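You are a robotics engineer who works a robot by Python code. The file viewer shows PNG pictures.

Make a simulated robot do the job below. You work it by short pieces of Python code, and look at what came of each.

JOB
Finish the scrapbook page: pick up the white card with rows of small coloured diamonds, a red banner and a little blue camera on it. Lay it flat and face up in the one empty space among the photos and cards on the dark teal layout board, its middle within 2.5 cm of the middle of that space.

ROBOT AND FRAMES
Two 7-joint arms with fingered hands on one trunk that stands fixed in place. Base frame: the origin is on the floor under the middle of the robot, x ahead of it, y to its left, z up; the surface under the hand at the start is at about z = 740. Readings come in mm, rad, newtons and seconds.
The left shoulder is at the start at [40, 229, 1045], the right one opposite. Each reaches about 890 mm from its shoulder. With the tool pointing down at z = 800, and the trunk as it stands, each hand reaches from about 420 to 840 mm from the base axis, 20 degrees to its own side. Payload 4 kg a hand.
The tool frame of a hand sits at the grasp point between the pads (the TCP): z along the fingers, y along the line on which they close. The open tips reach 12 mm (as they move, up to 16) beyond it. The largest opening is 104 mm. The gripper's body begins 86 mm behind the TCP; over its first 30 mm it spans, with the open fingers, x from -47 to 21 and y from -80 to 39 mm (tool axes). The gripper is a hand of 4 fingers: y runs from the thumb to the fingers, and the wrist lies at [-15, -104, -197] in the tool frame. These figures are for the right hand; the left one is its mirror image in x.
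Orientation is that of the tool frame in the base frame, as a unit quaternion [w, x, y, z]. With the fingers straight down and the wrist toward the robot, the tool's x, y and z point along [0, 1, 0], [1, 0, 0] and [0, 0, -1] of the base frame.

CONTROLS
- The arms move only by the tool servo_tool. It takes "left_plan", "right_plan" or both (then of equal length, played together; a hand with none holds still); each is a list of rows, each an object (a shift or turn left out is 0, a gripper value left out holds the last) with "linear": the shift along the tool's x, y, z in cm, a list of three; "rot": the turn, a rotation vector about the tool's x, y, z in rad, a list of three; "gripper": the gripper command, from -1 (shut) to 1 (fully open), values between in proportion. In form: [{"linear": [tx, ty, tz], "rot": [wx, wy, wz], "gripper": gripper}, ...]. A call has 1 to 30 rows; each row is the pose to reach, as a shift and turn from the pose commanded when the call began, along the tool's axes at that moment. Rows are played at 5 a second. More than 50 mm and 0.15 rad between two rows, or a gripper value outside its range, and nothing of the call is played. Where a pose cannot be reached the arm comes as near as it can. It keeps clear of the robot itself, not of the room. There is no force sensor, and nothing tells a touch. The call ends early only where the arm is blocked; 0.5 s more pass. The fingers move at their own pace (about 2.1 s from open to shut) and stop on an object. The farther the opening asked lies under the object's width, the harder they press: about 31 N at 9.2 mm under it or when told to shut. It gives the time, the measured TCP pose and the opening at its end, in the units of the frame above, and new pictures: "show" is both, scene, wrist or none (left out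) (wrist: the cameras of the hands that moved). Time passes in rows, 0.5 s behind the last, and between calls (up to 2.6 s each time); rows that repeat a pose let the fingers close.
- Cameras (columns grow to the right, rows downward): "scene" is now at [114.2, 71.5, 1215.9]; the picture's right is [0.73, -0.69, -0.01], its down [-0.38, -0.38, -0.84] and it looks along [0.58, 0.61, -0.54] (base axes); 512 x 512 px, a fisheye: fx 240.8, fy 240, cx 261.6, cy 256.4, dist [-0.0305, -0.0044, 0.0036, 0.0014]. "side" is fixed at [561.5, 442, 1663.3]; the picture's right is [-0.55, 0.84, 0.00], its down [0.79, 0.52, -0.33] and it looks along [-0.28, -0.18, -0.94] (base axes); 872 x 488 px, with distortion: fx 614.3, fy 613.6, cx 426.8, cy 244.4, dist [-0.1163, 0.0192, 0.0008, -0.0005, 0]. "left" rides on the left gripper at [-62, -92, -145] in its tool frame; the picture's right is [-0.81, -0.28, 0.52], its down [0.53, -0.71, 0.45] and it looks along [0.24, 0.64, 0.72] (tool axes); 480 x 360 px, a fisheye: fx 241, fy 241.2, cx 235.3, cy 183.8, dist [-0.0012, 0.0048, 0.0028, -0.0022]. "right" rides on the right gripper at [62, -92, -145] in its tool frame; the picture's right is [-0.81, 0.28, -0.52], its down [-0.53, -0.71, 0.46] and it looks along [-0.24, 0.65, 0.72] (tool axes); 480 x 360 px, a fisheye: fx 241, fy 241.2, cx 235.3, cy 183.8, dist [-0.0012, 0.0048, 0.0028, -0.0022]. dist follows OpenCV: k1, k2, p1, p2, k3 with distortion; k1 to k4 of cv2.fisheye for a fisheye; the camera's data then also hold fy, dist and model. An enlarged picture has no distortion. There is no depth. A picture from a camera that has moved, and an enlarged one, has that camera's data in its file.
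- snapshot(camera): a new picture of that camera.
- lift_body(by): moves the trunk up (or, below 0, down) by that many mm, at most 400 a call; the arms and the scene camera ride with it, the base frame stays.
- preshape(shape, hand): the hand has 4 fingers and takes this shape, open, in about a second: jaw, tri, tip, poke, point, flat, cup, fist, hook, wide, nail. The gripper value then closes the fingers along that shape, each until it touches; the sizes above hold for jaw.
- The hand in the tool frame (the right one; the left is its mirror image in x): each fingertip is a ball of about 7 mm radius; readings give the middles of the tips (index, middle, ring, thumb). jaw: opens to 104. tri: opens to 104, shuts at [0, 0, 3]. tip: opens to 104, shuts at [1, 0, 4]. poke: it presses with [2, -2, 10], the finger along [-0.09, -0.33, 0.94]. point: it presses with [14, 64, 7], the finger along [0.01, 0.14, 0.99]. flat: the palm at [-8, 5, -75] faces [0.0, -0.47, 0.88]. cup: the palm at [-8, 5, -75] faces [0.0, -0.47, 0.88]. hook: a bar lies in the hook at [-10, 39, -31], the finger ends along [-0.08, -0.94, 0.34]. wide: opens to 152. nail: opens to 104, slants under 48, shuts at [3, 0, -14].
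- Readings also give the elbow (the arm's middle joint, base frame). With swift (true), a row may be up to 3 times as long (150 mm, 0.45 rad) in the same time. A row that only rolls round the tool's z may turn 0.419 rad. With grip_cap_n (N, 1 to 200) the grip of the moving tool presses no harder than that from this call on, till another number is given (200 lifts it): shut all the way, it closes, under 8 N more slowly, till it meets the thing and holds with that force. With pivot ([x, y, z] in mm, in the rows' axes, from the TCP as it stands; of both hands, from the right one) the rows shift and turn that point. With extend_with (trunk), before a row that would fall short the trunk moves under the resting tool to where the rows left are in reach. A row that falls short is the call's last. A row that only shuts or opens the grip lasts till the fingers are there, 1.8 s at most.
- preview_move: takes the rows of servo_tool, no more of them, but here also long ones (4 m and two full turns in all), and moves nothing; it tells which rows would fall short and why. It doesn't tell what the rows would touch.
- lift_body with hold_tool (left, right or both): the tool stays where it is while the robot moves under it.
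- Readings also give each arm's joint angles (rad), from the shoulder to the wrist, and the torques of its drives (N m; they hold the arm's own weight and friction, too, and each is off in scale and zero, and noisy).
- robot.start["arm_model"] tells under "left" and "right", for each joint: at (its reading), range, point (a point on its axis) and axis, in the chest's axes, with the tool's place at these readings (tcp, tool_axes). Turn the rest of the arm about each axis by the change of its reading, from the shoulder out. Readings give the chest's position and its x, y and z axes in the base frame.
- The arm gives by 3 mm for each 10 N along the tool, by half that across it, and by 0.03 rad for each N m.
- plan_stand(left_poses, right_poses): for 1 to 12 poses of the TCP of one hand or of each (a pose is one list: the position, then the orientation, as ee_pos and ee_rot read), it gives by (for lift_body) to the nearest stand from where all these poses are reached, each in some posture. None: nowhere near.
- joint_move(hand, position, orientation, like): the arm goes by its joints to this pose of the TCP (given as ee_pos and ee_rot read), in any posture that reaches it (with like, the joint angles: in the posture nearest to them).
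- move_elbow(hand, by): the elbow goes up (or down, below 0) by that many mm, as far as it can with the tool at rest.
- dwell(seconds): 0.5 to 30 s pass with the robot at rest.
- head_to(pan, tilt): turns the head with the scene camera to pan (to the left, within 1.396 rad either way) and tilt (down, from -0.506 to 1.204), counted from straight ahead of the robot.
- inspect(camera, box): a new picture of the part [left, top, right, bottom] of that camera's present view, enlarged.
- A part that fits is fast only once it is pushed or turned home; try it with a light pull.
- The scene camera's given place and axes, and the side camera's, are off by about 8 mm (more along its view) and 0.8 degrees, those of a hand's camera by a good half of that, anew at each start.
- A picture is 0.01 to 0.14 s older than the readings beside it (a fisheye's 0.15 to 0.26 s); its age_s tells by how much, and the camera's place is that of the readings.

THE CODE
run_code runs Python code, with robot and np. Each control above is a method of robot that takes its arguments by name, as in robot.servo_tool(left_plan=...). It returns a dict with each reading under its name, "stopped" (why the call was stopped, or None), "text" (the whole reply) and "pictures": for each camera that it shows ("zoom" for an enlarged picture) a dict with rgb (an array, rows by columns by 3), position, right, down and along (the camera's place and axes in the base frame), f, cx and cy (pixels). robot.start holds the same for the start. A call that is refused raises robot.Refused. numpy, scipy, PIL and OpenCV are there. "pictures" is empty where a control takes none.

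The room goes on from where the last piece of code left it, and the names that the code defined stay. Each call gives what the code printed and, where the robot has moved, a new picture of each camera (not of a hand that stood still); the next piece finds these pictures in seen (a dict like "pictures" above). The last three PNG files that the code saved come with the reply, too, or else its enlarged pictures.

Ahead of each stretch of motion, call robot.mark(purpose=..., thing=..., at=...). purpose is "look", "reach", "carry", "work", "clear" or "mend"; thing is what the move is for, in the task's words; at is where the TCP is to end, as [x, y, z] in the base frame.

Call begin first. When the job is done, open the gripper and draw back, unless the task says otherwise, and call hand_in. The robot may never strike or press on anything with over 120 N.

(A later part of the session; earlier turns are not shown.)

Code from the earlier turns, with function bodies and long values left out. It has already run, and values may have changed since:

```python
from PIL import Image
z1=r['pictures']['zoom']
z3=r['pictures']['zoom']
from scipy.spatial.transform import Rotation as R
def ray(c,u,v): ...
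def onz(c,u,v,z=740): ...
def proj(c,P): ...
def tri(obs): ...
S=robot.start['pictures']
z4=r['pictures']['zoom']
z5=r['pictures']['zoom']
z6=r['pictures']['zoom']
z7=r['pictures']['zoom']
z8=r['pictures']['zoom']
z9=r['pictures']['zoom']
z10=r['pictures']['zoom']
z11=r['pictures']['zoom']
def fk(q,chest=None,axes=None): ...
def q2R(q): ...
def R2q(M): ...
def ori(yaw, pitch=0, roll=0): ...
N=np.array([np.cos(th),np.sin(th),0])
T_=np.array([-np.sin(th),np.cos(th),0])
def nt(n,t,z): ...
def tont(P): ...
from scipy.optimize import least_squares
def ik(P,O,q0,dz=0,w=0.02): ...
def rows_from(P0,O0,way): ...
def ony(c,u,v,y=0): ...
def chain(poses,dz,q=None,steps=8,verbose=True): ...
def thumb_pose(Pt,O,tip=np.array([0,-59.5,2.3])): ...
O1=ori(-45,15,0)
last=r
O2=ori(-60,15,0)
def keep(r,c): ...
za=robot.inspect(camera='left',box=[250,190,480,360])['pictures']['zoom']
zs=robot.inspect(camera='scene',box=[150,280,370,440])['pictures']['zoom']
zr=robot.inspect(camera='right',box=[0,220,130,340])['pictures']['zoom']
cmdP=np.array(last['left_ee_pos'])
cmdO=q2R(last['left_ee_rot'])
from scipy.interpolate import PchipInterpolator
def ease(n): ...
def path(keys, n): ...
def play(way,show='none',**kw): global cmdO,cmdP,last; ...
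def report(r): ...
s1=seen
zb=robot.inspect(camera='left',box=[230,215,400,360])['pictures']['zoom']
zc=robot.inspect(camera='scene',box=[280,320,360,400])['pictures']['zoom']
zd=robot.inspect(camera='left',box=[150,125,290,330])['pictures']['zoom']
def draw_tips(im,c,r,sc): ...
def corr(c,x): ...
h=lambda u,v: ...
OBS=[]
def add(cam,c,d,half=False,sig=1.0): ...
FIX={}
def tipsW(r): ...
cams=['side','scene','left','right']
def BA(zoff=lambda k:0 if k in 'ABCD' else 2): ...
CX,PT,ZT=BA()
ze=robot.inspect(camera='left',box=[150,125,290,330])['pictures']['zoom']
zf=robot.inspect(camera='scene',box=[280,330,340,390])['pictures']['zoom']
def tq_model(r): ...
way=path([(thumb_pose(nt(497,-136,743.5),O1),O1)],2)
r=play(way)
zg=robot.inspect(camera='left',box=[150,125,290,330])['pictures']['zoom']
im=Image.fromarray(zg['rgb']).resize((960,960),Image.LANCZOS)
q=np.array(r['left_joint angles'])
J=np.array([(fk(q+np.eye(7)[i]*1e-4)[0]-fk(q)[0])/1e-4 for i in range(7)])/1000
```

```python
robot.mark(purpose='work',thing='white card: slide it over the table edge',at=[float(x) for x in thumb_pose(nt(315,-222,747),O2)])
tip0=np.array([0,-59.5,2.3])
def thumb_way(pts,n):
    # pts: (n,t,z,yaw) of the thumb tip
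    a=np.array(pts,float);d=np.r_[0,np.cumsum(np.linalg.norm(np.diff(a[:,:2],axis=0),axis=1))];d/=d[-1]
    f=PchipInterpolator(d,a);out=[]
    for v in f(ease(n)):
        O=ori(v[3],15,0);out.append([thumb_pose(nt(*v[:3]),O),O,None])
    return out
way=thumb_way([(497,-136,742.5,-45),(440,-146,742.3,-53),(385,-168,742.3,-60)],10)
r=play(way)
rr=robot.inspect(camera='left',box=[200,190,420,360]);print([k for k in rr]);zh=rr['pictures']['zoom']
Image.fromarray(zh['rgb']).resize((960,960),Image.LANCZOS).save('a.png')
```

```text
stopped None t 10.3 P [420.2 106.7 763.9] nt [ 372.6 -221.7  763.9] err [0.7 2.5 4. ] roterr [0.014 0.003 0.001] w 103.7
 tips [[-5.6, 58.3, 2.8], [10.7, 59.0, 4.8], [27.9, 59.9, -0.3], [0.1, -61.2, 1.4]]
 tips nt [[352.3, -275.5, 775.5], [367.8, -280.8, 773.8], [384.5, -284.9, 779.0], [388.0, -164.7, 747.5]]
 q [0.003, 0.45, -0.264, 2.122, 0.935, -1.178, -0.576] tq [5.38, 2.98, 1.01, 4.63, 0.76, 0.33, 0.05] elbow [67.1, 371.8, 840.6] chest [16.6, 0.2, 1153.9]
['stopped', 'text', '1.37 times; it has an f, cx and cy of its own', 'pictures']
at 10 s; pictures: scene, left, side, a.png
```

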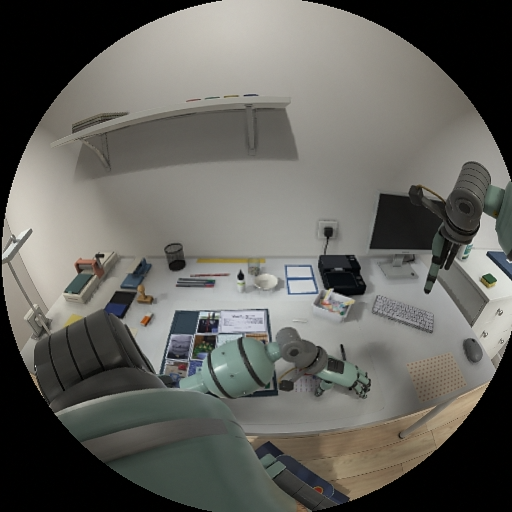

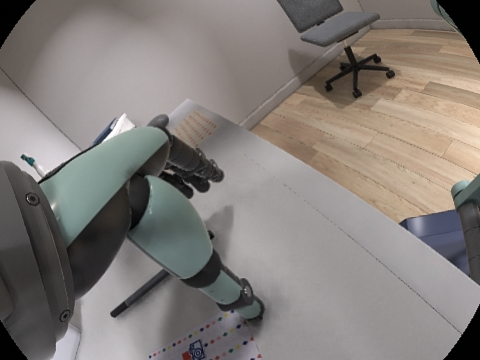

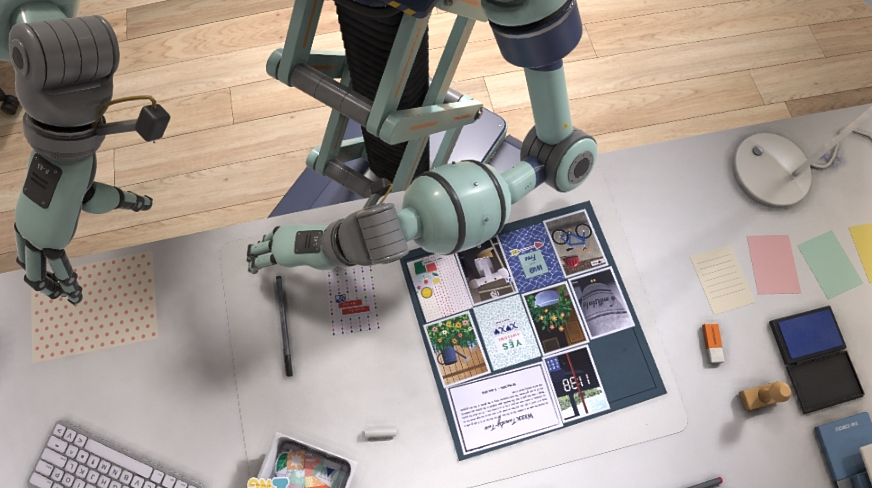

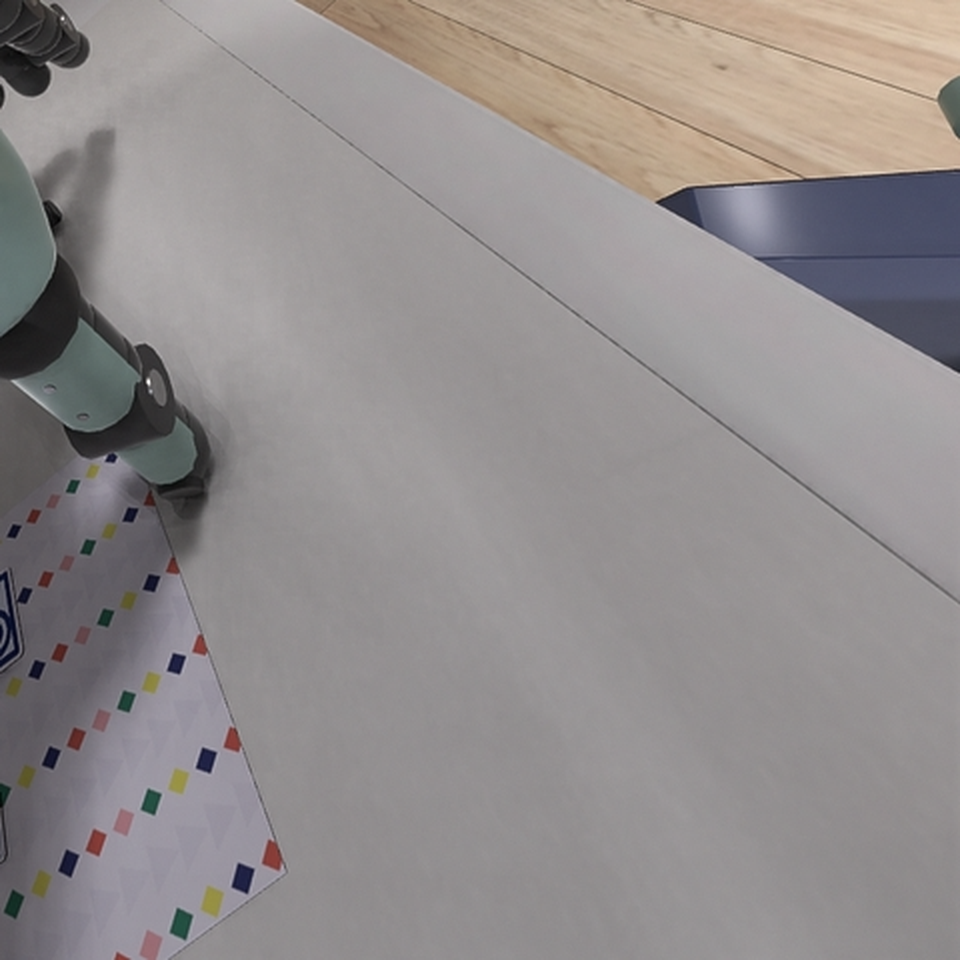

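```python
s2=seen
zi=robot.inspect(camera='scene',box=[296,366,344,410])['pictures']['zoom'];Image.fromarray(zi['rgb']).resize((1024,1024),Image.LANCZOS).save('a.png')
zj=robot.inspect(camera='left',box=[220,275,285,340])['pictures']['zoom'];Image.fromarray(zj['rgb']).resize((960,960),Image.LANCZOS).save('b.png')
zk=robot.inspect(camera='side',box=[300,255,410,345])['pictures']['zoom'];Image.fromarray(zk['rgb']).save('c.png')
print(tont(onz(corr(zh,CX['left']),*h(287,872),740.5)),tont(onz(corr(zh,CX['left']),*h(150,485),740.5)))
for p in [(333,335),(379,328)]:print(tont(onz(corr(s2['side'],CX['side']),*p,741)))
```

```text
[ 403.01  -106.959  740.5  ] [ 399.384 -164.479  740.5  ]
[ 499.498 -184.17   741.   ]
[ 502.967 -113.552  741.   ]
at 10 s; pictures: a.png, b.png, c.png
```

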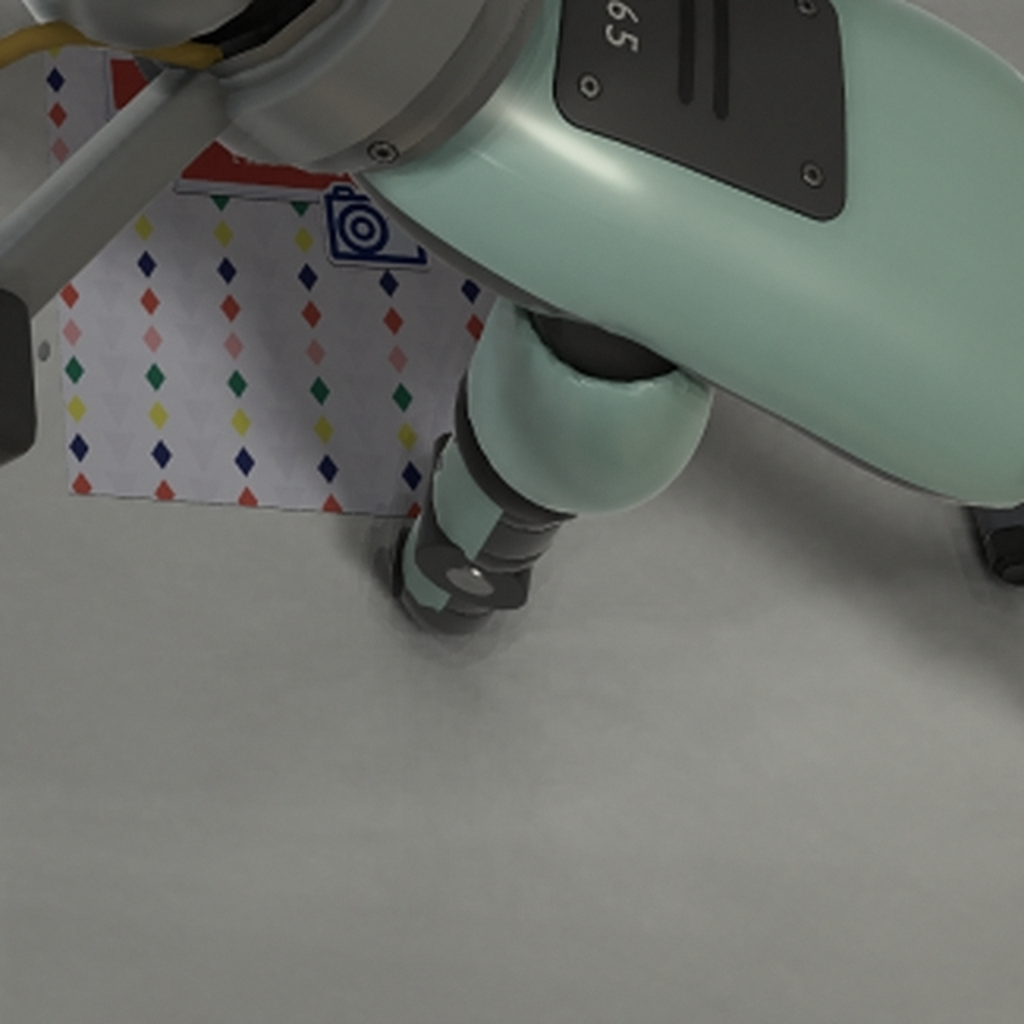

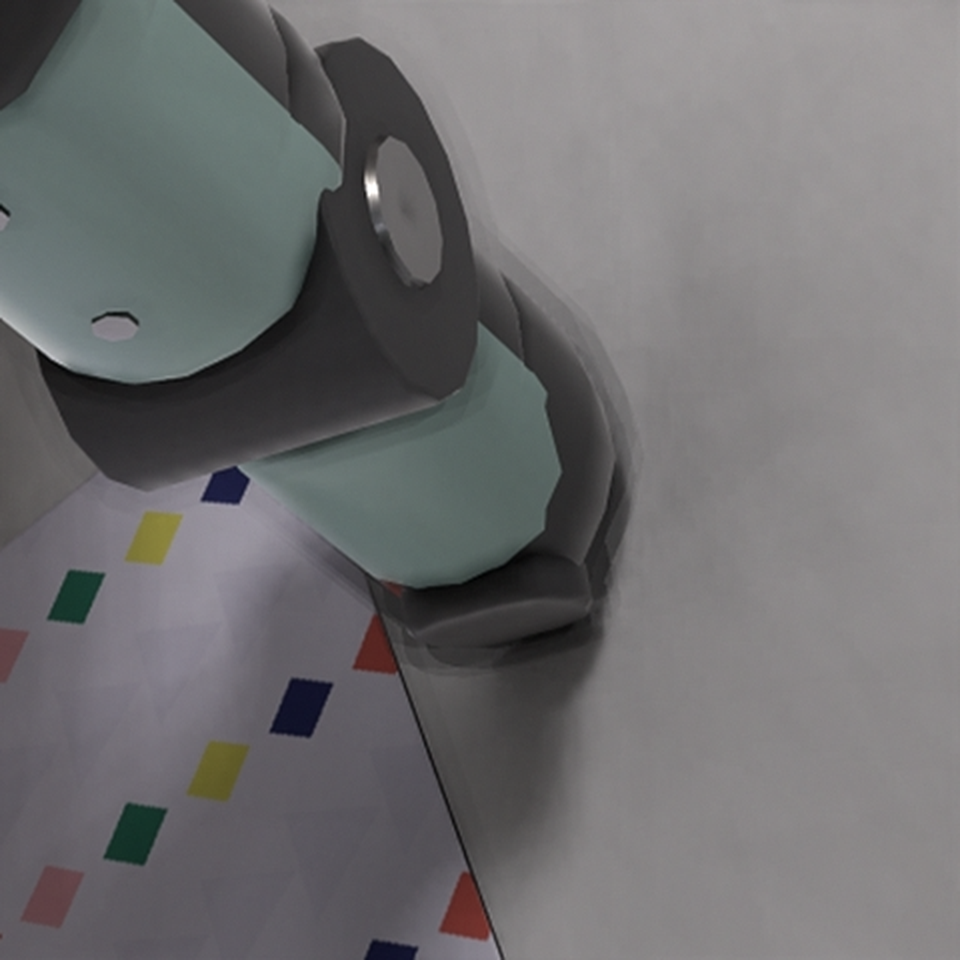

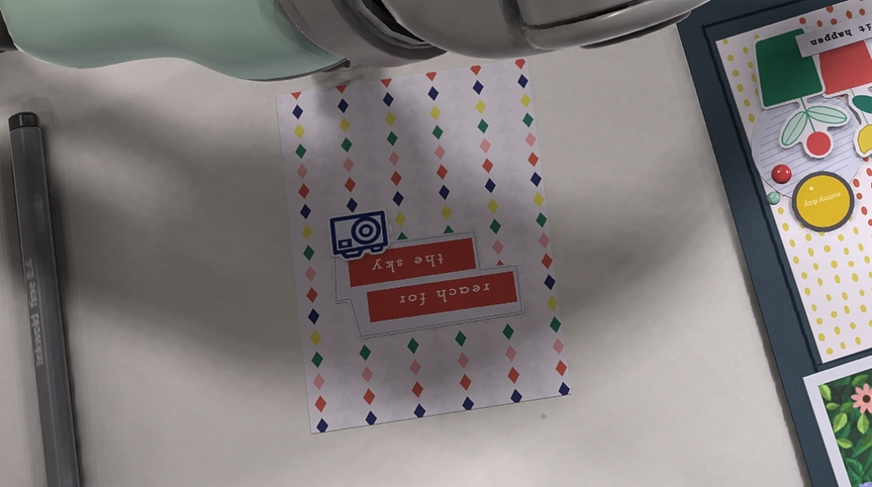

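```python
a=s1['side']['rgb'].astype(int);b=s2['side']['rgb'].astype(int)
Image.fromarray(np.clip(128+4*(b-a),0,255).astype('uint8')).resize((1744,976),Image.LANCZOS).save('a.png')
zl=robot.inspect(camera='side',box=[190,160,450,300])['pictures']['zoom'];Image.fromarray(np.vstack([z4['rgb'],zl['rgb']])).save('b.png')
# mount of the left camera in the tool frame
c=S['left'];Os=q2R(robot.start['left_ee_rot']);Mc=Os.T@np.array([c['right'],c['down'],c['along']]).T;pc=Os.T@(c['position']-np.array(robot.start['left_ee_pos']))
def tool_from_cam(c):
    O=np.array([c['right'],c['down'],c['along']]).T@Mc.T;return c['position']-O@pc,O
for nm,c in [('hover',zd),('touch',ze),('press',zg),('end',zj)]:
    P,O=tool_from_cam(c);print(nm,tont(P).round(1),tont(P+O@tip0).round(1))
q=np.array(last['left_joint angles'])
def thumbfk(q):
    p,o,_=fk(q);return p+o@tip0
J=np.array([(thumbfk(q+np.eye(7)[i]*1e-4)-thumbfk(q))/1e-4 for i in range(7)])/1000
print(-J@np.array([N,T_,[0,0,1]]).T)
```

```text
hover [ 495.9 -192.7  792.9] [ 495.8 -135.9  775.1]
touch [ 495.1 -191.7  766.7] [ 495.  -134.9  749. ]
press [ 495.5 -192.6  766.4] [ 495.4 -135.7  748.9]
end [ 372.1 -220.8  764.1] [ 386.8 -165.6  747.3]
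[[-0.284  0.284 -0.341]
 [-0.285 -0.285  0.072]
 [-0.386 -0.047 -0.149]
 [ 0.118  0.099 -0.326]
 [ 0.194  0.037 -0.056]
 [-0.056  0.18  -0.075]
 [ 0.084 -0.013 -0.011]]
at 10 s; pictures: a.png, b.png
```

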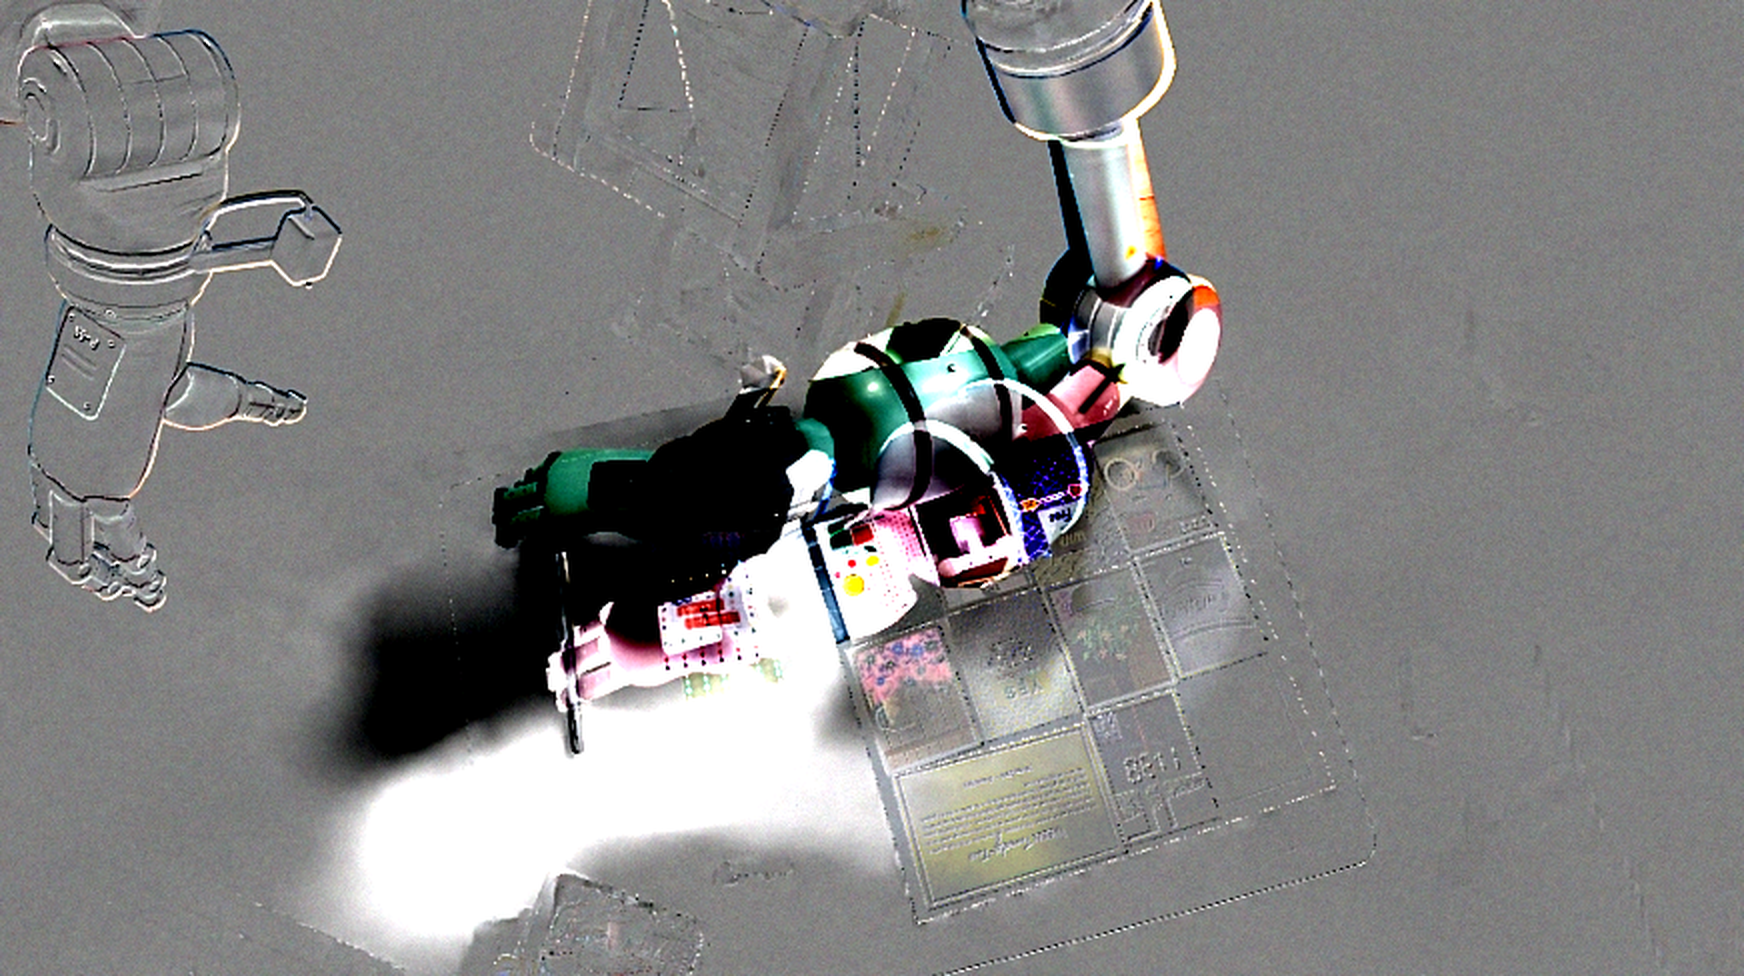

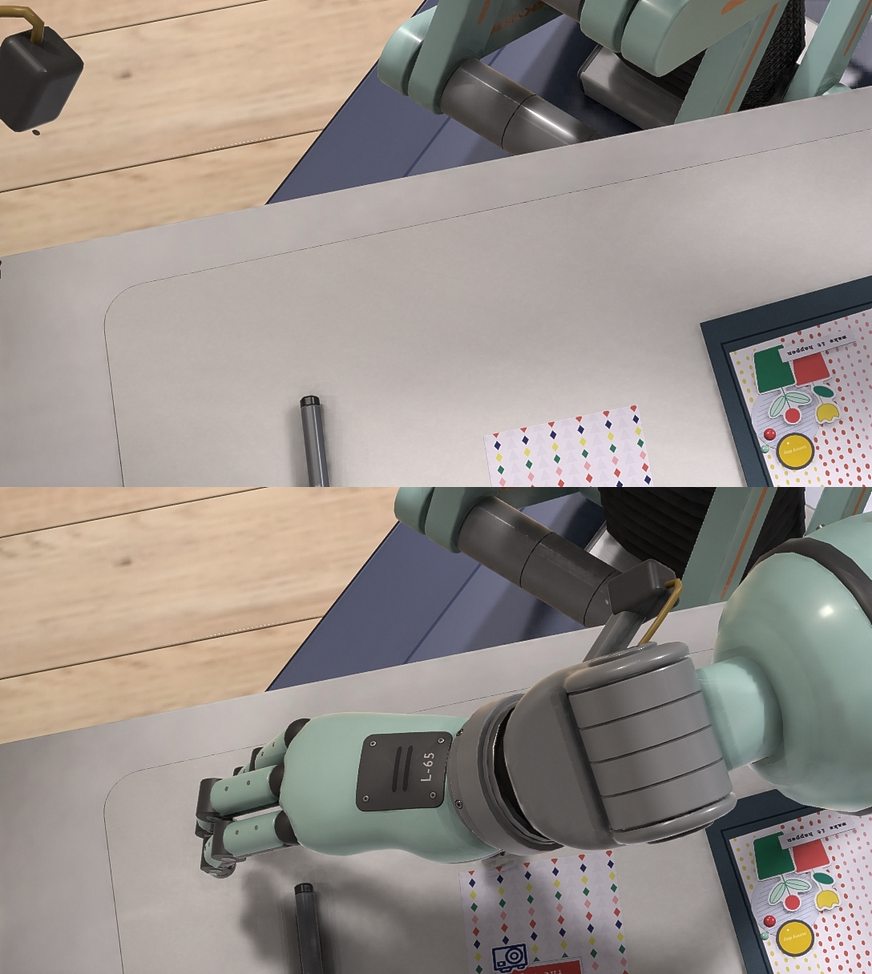

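```python
ck=corr(zk,CX['side'])
cor=[tont(onz(ck,*p,741)) for p in [(276,95),(530,58),(573,394),(311,433)]];print(np.round(cor,1))
Of=ori(-48.4,-10,0)
tipf=np.array([8,106,-19.])
Pc=nt(472,-147,747.5)-Of@tipf
robot.mark(purpose='mend',thing='white card: set the flat finger pads on it after the thumb slipped',at=[float(x) for x in Pc])
Phov=Pc.copy();Phov[2]=777
way=path([(cmdP+np.array([0,4,18]),cmdO),((cmdP+Phov)/2+np.array([0,0,16]),ori(-54,2,0)),(Phov,Of)],9)
print([round(float(min((w[0]+w[1]@np.array(t))[2] for t in last['left_fingertips'])),1) for w in way])
r=play(way)
r=robot.preshape(shape='flat',hand='left');last=r;report(r)
```

```text
[[ 398.6 -180.9  741. ]
 [ 402.7 -106.2  741. ]
 [ 503.7 -111.8  741. ]
 [ 499.5 -186.2  741. ]]
[757.7, 763.6, 769.7, 776.9, 780.5, 775.4, 770.0, 765.1, 762.0]
stopped None t 12.6 P [358.3 306.4 779.6] nt [470.  -36.7 779.6] err [-1.9  1.4  2.6] roterr [-0.004 -0.004  0.001] w 98.7
 tips [[-5.6, 58.3, 2.8], [10.7, 59.0, 4.8], [27.9, 59.9, -0.3], [-0.2, -59.6, 1.8]]
 tips nt [[461.1, -93.3, 767.0], [477.3, -94.6, 764.9], [494.4, -97.3, 769.8], [473.3, 22.3, 787.9]]
 q [-0.188, 0.775, 0.086, 2.239, 1.025, -1.463, -0.401] tq [5.73, 9.97, 5.05, 4.67, 0.19, 0.36, -0.07] elbow [28.1, 471.9, 908.4] chest [16.9, 0.1, 1153.8]
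stopped None t 13.5 P [358.4 306.2 780.1] nt [469.9 -36.9 780.1] err [-1.8  1.2  3.1] roterr [-0.001 -0.    -0.001] w 0.0
 tips [[-11.3, 92.4, -19.9], [10.9, 103.8, -17.4], [32.0, 95.9, -21.0], [-45.8, 54.4, -46.9]]
 tips nt [[453.0, -130.5, 783.7], [474.5, -142.6, 779.3], [496.0, -136.8, 784.2], [420.5, -95.7, 816.9]]
 q [-0.187, 0.777, 0.086, 2.241, 1.025, -1.464, -0.401] tq [5.37, 9.14, 5.34, 4.64, 0.28, 0.6, -0.12] elbow [28.1, 471.9, 908.4] chest [17.0, 0.1, 1153.8]
at 13 s; pictures: scene, left, side
```

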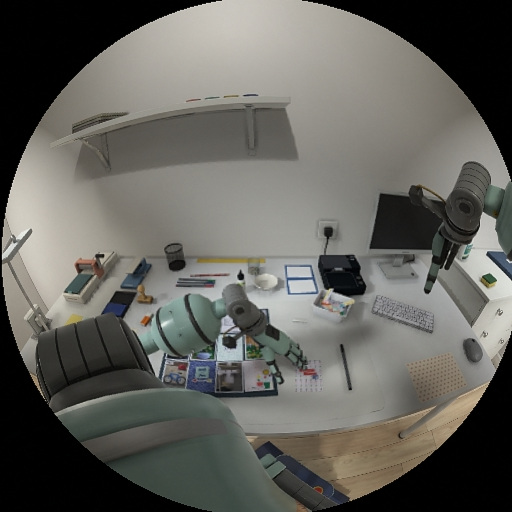

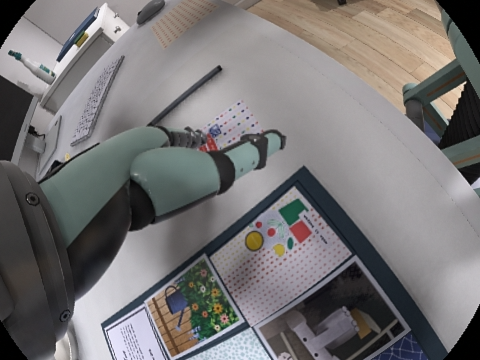

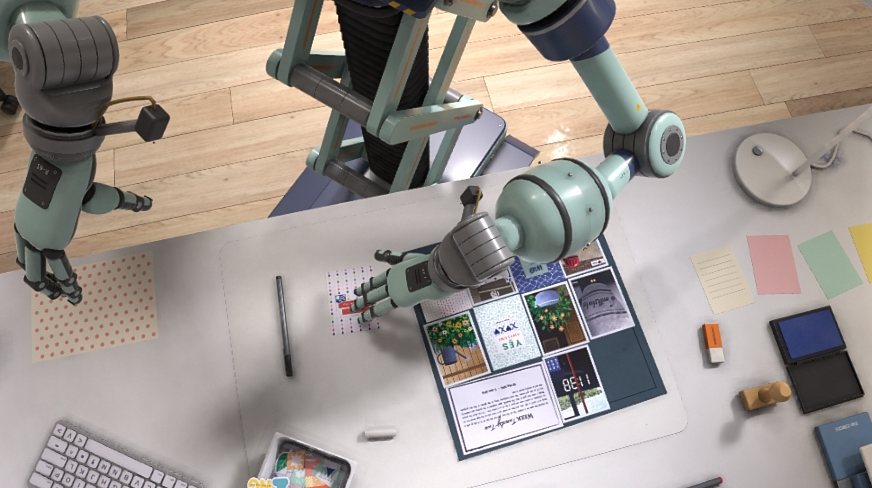

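```python
cmdP=cmdP+np.array([-1.7,0.9,2.5])
tipm=np.array([10.9,103.8,-17.4])
def flat_pose(n,t,z,yaw):
    O=ori(yaw,5,-2);return [nt(n,t,z)-O@tipm,O,None]
fp=flat_pose(472.3,-151,744.5,-48.2)
print([tont(fp[0]+fp[1]@np.array(t)).round(1) for t in last['left_fingertips']])
ch=np.array(last['chest position']);q,e,pts=ik(fp[0],fp[1],np.array(last['left_joint angles']),109);print('elbow',pts[3],'wrist',pts[5])
robot.mark(purpose='reach',thing='white card',at=[float(x) for x in fp[0]])
way=path([flat_pose(472.5,-150,757,-48.2)[:2],fp[:2]],7)
r=play(way)
zz=robot.inspect(camera='scene',box=[272,335,336,399])['pictures']['zoom'];Image.fromarray(zz['rgb']).resize((1024,1024),Image.LANCZOS).save('a.png')
```

```text
[array([ 450.9, -138.1,  746.8]), array([ 472.3, -151. ,  744.5]), array([ 493.9, -144.1,  746.7]), array([419.7, -96. , 771.5])]
elbow [-14.345 433.873 880.348] wrist [299.826 400.443 905.384]
stopped None t 15.4 P [366.2 296.1 718.6] nt [468.3 -49.6 718.6] err [2.  0.6 0.1] roterr [ 0.002 -0.005 -0.001] w 0.0
 tips [[-11.6, 93.9, -20.9], [10.4, 108.1, -21.0], [32.9, 97.5, -23.9], [-39.7, 56.8, -47.1]]
 tips nt [[452.1, -140.4, 748.1], [473.2, -155.9, 748.8], [496.4, -146.4, 750.1], [427.1, -99.5, 771.7]]
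 q [-0.351, 0.634, 0.161, 2.077, 1.148, -1.152, -0.73] tq [2.46, 8.14, 4.6, 5.53, 0.29, 0.4, -0.14] elbow [-24.9, 440.1, 884.8] chest [16.8, 0.1, 1153.9]
at 15 s; pictures: scene, left, side, a.png
```

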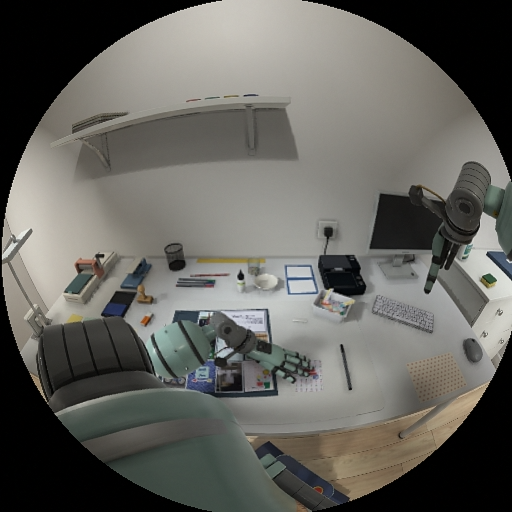

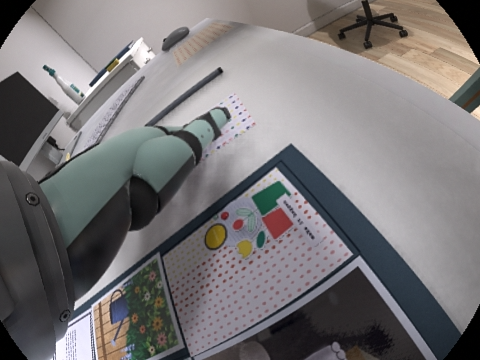

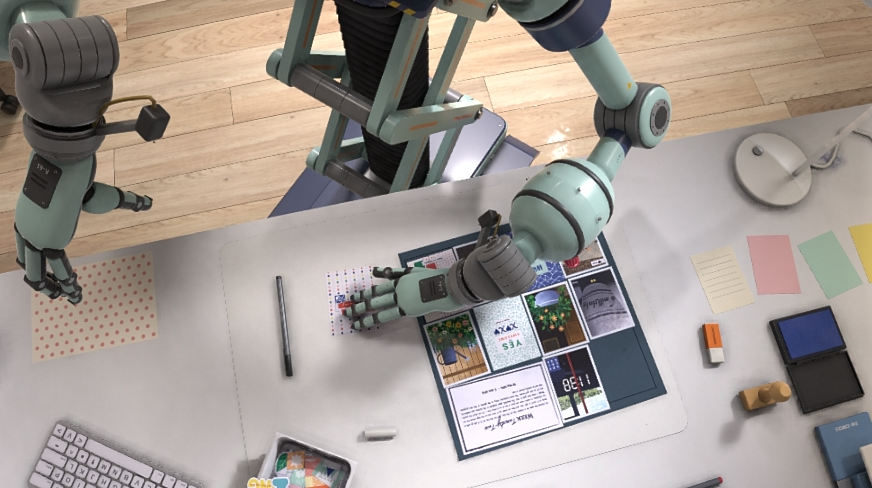

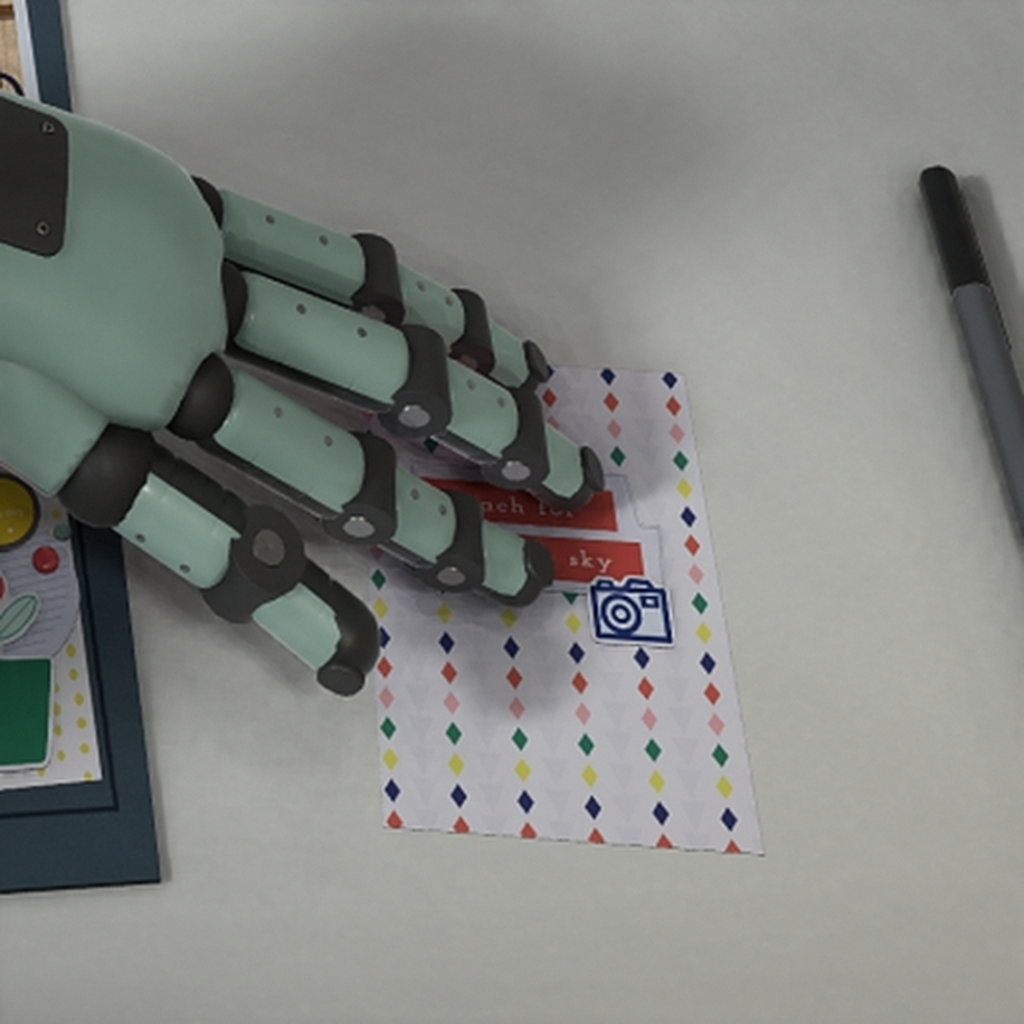

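```python
c0=np.array([451.2,-146.3]);a0=-3.1
def hand_for_card(n,t,a,z):
    d=np.array([472.3,-151])-c0;s=np.radians(a-a0);d=np.array([[np.cos(s),-np.sin(s)],[np.sin(s),np.cos(s)]])@d
    return flat_pose(n+d[0],t+d[1],z,-48.2+a-a0)
def card_way(pts,n):
    a=np.array(pts,float);d=np.r_[0,np.cumsum(np.linalg.norm(np.diff(a[:,:2],axis=0),axis=1))];d/=d[-1]
    f=PchipInterpolator(d,a);return [hand_for_card(*v) for v in f(ease(n))]
robot.mark(purpose='work',thing='white card: slide it over the table edge',at=[float(x) for x in hand_for_card(296.7,-224,-15,743)[0]])
way=[hand_for_card(451.2,-146.3,-3.1,743)]+card_way([(451.2,-146.3,-3.1,742.5),(416,-152,-6.5,742.5)],6)
r=play(way)
zm=robot.inspect(camera='side',box=[290,235,410,345])['pictures']['zoom'];Image.fromarray(zm['rgb']).save('b.png')
zz=robot.inspect(camera='scene',box=[276,345,340,409])['pictures']['zoom'];Image.fromarray(zz['rgb']).resize((1024,1024),Image.LANCZOS).save('a.png')
```

```text
stopped None t 17.3 P [348.8 269.  717.3] nt [436.9 -56.4 717.3] err [ 0.6 -0.9  0.8] roterr [-0.003 -0.012  0.003] w 0.0
 tips [[-12.4, 98.1, -27.7], [9.2, 107.0, -19.3], [32.9, 97.5, -23.9], [-40.3, 56.0, -46.4]]
 tips nt [[414.6, -149.5, 754.6], [434.7, -161.5, 746.6], [459.5, -154.4, 749.6], [392.3, -102.9, 770.0]]
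 q [-0.377, 0.611, 0.127, 2.126, 1.126, -1.154, -0.75] tq [1.43, 8.12, 3.23, 4.66, 0.3, -0.23, -0.2] elbow [-32.2, 430.5, 881.5] chest [15.1, -0.2, 1154.9]
at 17 s; pictures: scene, left, side, b.png, a.png
```

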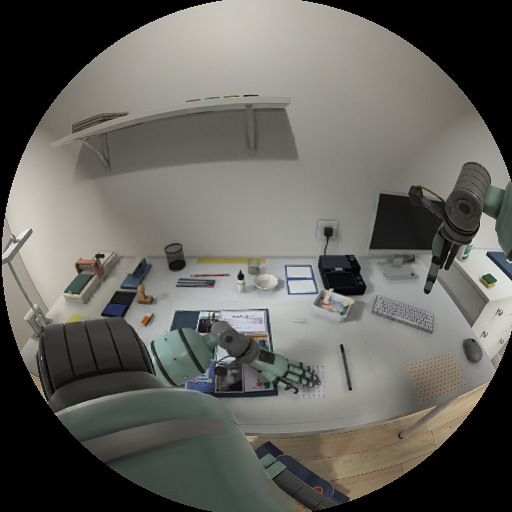

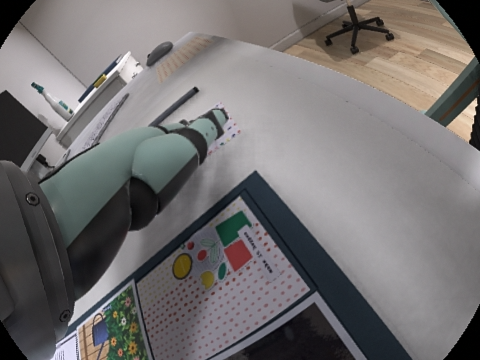

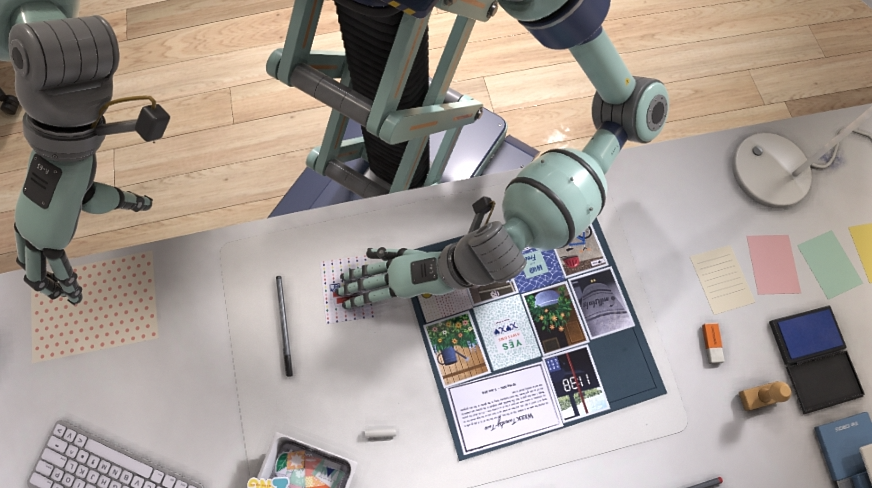

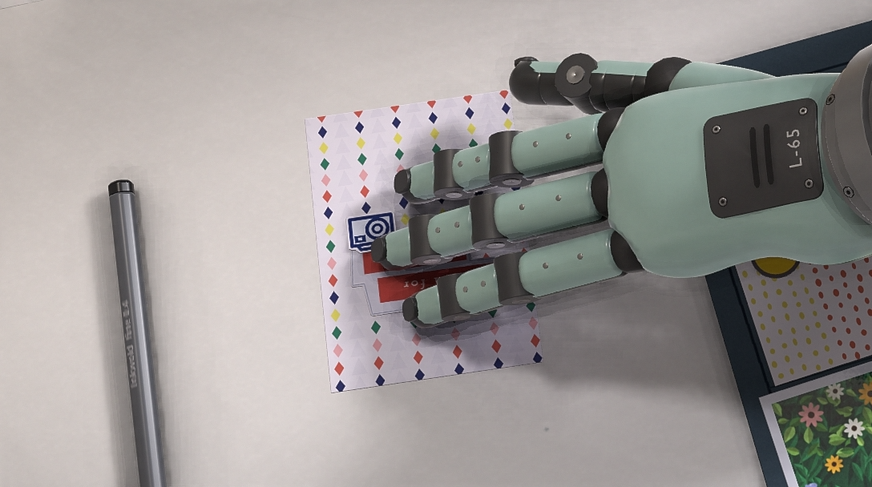

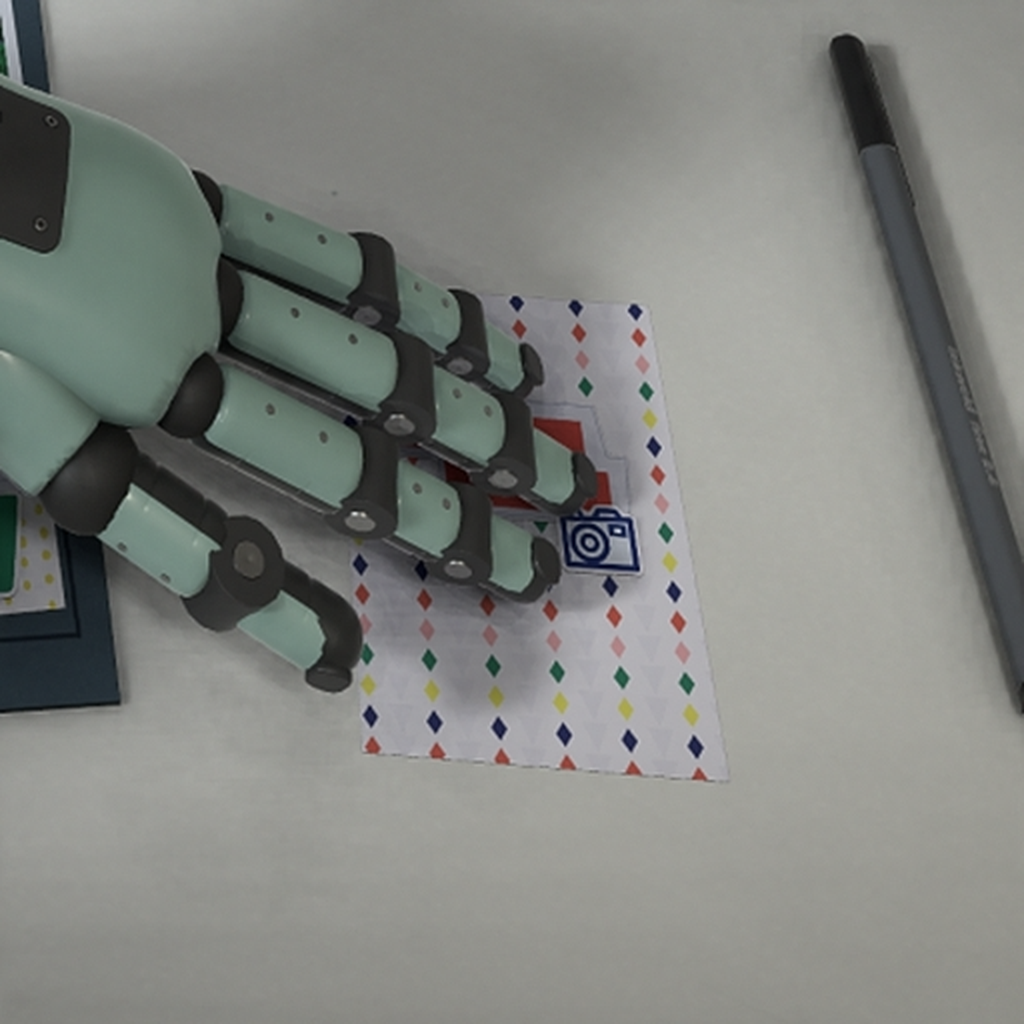

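```python
def fit_card(pts):
    # pts: dict corner -> (n,t); returns centre and angle
    M=dict(A=(-50.6,-37.2),B=(-50.6,37.2),C=(50.6,37.2),D=(50.6,-37.2))
    X=np.array([M[k] for k in pts]);Y=np.array([pts[k][:2] for k in pts])
    def f(x):
        s=np.radians(x[2]);return (X@np.array([[np.cos(s),np.sin(s)],[-np.sin(s),np.cos(s)]])+x[:2]-Y).ravel()
    s=least_squares(f,[*Y.mean(0),0]);return s.x.round(1),round(float(abs(s.fun).max()),1)
cm=corr(zm,CX['side'])
print(fit_card({k:tont(onz(cm,*p,741)) for k,p in dict(A=(305,118),C=(544,362),D=(331,392)).items()}))
cz=corr(zz,CX['scene'])
print(fit_card({k:tont(onz(cz,*h(*p),741)) for k,p in dict(A=(730,782),B=(362,752),D=(648,305)).items()}))
q=np.array(last['left_joint angles'])
def tfk(q):
    p,o,_=fk(q);return p+o@np.array([10,100,-20])
J=np.array([(tfk(q+np.eye(7)[i]*1e-4)-tfk(q))/1e-4 for i in range(7)])/1000
print(-J@np.array([N,T_,[0,0,1]]).T)
# gravity model from the free readings
FREE=[(robot.start['left_joint angles'],robot.start['left_joint torques']),
([-0.11,0.792,0.614,2.173,0.958,-1.637,0.07],[6.09,13.47,5.56,3.73,0.06,0.56,-0.06]),
([0.049,0.522,-0.044,2.023,1.004,-1.164,-0.51],[8.12,6.52,3.9,6.0,0.34,0.8,-0.1]),
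([0.021,0.511,-0.058,1.974,1.005,-1.11,-0.564],[7.96,6.25,4.07,6.08,0.37,0.75,-0.1]),
([-0.188,0.775,0.086,2.239,1.025,-1.463,-0.401],[5.73,9.97,5.05,4.67,0.19,0.36,-0.07]),
([-0.187,0.777,0.086,2.241,1.025,-1.464,-0.401],[5.37,9.14,5.34,4.64,0.28,0.6,-0.12])]
def greg(q):
    def U(q):
        p,o,pts=fk(q);return np.array([pts[3][2],pts[5][2],(p+o@np.array([5,-40,-110]))[2],(p+o@np.array([-62,-92,-145]))[2]])/1000*9.81
    q=np.array(q);return np.array([(U(q+np.eye(7)[i]*1e-4)-U(q))/1e-4 for i in range(7)])
Wt=np.array([1,1,1,1,4,4,6.])
A_=np.vstack([greg(q)*Wt[:,None] for q,t in FREE]);b_=np.concatenate([np.array(t)*Wt for q,t in FREE]);mm=np.linalg.lstsq(A_,b_,rcond=None)[0];print(mm)
res=np.array([np.array(t)-greg(q)@mm for q,t in FREE]);print(res);off=res.mean(0)
def force(q,t,tip):
    q=np.array(q)
    def tf(q):
        p,o,_=fk(q);return p+o@np.array(tip)
    J=-np.array([(tf(q+np.eye(7)[i]*1e-4)-tf(q))/1e-4 for i in range(7)])/1000@np.array([N,T_,[0,0,1]]).T
    d=np.array(t)-greg(q)@mm-off;return np.linalg.lstsq(J*Wt[:,None],d*Wt,rcond=None)[0].round(1),d.round(2)
print('thumb press',force([0.023,0.511,-0.061,1.97,1.0,-1.11,-0.562],[6.81,7.08,3.07,4.86,0.01,0.16,-0.15],tip0))
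print('thumb end',force([0.003,0.45,-0.264,2.122,0.935,-1.178,-0.576],[5.38,2.98,1.01,4.63,0.76,0.33,0.05],tip0))
print('flat press',force([-0.351,0.634,0.161,2.077,1.148,-1.152,-0.73],[2.46,8.14,4.6,5.53,0.29,0.4,-0.14],[10,100,-20]))
print('flat end',force(last['left_joint angles'],last['left_joint torques'],[10,100,-20]))
```

```text
(array([ 431.9, -151.9,   -3.4]), 0.1)
(array([ 433.3, -152.2,   -3.2]), 0.1)
[[-0.286  0.286 -0.368]
 [-0.162 -0.178  0.027]
 [-0.464 -0.105 -0.202]
 [ 0.206  0.171 -0.381]
 [ 0.162  0.077 -0.145]
 [-0.168  0.137 -0.156]
 [-0.056  0.01  -0.002]]
[ 3.038  1.231  1.087 -0.239]
[[-0.233  0.075  0.239  0.117  0.056  0.011 -0.065]
 [ 0.359  0.487  0.473  0.358  0.164 -0.099 -0.016]
 [-0.758 -0.135 -0.244  0.234  0.026  0.029 -0.042]
 [-0.66  -0.315 -0.026  0.093  0.029  0.002 -0.042]
 [ 0.27   0.398 -0.072  0.105  0.059 -0.148 -0.036]
 [-0.099 -0.446  0.211  0.09   0.151  0.092 -0.086]]
thumb press (array([-0. , -1.5,  3.9]), array([-1.66,  0.51, -1.13, -1.3 , -0.41, -0.57, -0.04]))
thumb end (array([3. , 1.6, 6.1]), array([-2.05, -0.91, -2.39, -1.69,  0.33, -0.39,  0.15]))
flat press (array([0.1, 0.3, 1.4]), array([-0.96, -0.48, -0.18, -0.21, -0.19, -0.15, -0.04]))
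flat end (array([ 1.4, -0.8,  2.8]), array([-1.49,  0.21, -1.21, -1.23, -0.2 , -0.78, -0.1 ]))
at 17 s; pictures: none, as the robot has not moved
```

```python
tipm=np.array([9.2,107.0,-19.3])
cur=tont(cmdP+cmdO@tipm);print(cur)
def fpose(n,t,z,yaw,roll):
    O=ori(yaw,5,roll);return [nt(n,t,z)-O@tipm,O,None]
def fway(pts,n,ramp=True):
    a=np.array(pts,float);d=np.r_[0,np.cumsum(np.linalg.norm(np.diff(a[:,:2],axis=0),axis=1))];d/=d[-1]
    f=PchipInterpolator(d,a);return [fpose(*v) for v in f(np.arange(1,n+1)/n)]
way=fway([(*cur,-51.6,-2),(cur[0]-7,cur[1]-2,743,-52.2,-8.5),(cur[0]-38,cur[1]-13,743,-55.5,-8.5)],17)
r=play(way)
print(force(last['left_joint angles'],last['left_joint torques'],[20,102,-20]))
zm=robot.inspect(camera='side',box=[270,215,400,335])['pictures']['zoom'];Image.fromarray(zm['rgb']).save('b.png')
zz=robot.inspect(camera='scene',box=[280,355,344,419])['pictures']['zoom'];Image.fromarray(zz['rgb']).resize((1024,1024),Image.LANCZOS).save('a.png')
```

```text
[ 434.816 -160.753  744.73 ]
stopped None t 21.2 P [337.  238.5 718.6] nt [406.9 -69.7 718.6] err [2.9 1.  2.6] roterr [-0.012 -0.017  0.01 ] w 95.8
 tips [[-12.2, 96.0, -23.9], [10.9, 106.0, -19.4], [32.0, 98.3, -23.6], [-40.3, 56.0, -46.4]]
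 tips nt [[382.3, -159.5, 754.1], [402.3, -173.9, 747.5], [424.8, -170.0, 747.9], [365.4, -113.3, 775.9]]
 q [-0.328, 0.618, 0.059, 2.112, 1.203, -1.216, -0.728] tq [1.17, 7.32, 2.27, 4.26, 0.03, -0.52, -0.16] elbow [-23.0, 431.0, 879.8] chest [14.9, -0.2, 1154.9]
(array([1.9, 1.3, 5.9]), array([-2.27, -0.39, -2.07, -1.62, -0.55, -1.  , -0.06]))
at 21 s; pictures: scene, left, side, b.png, a.png
```

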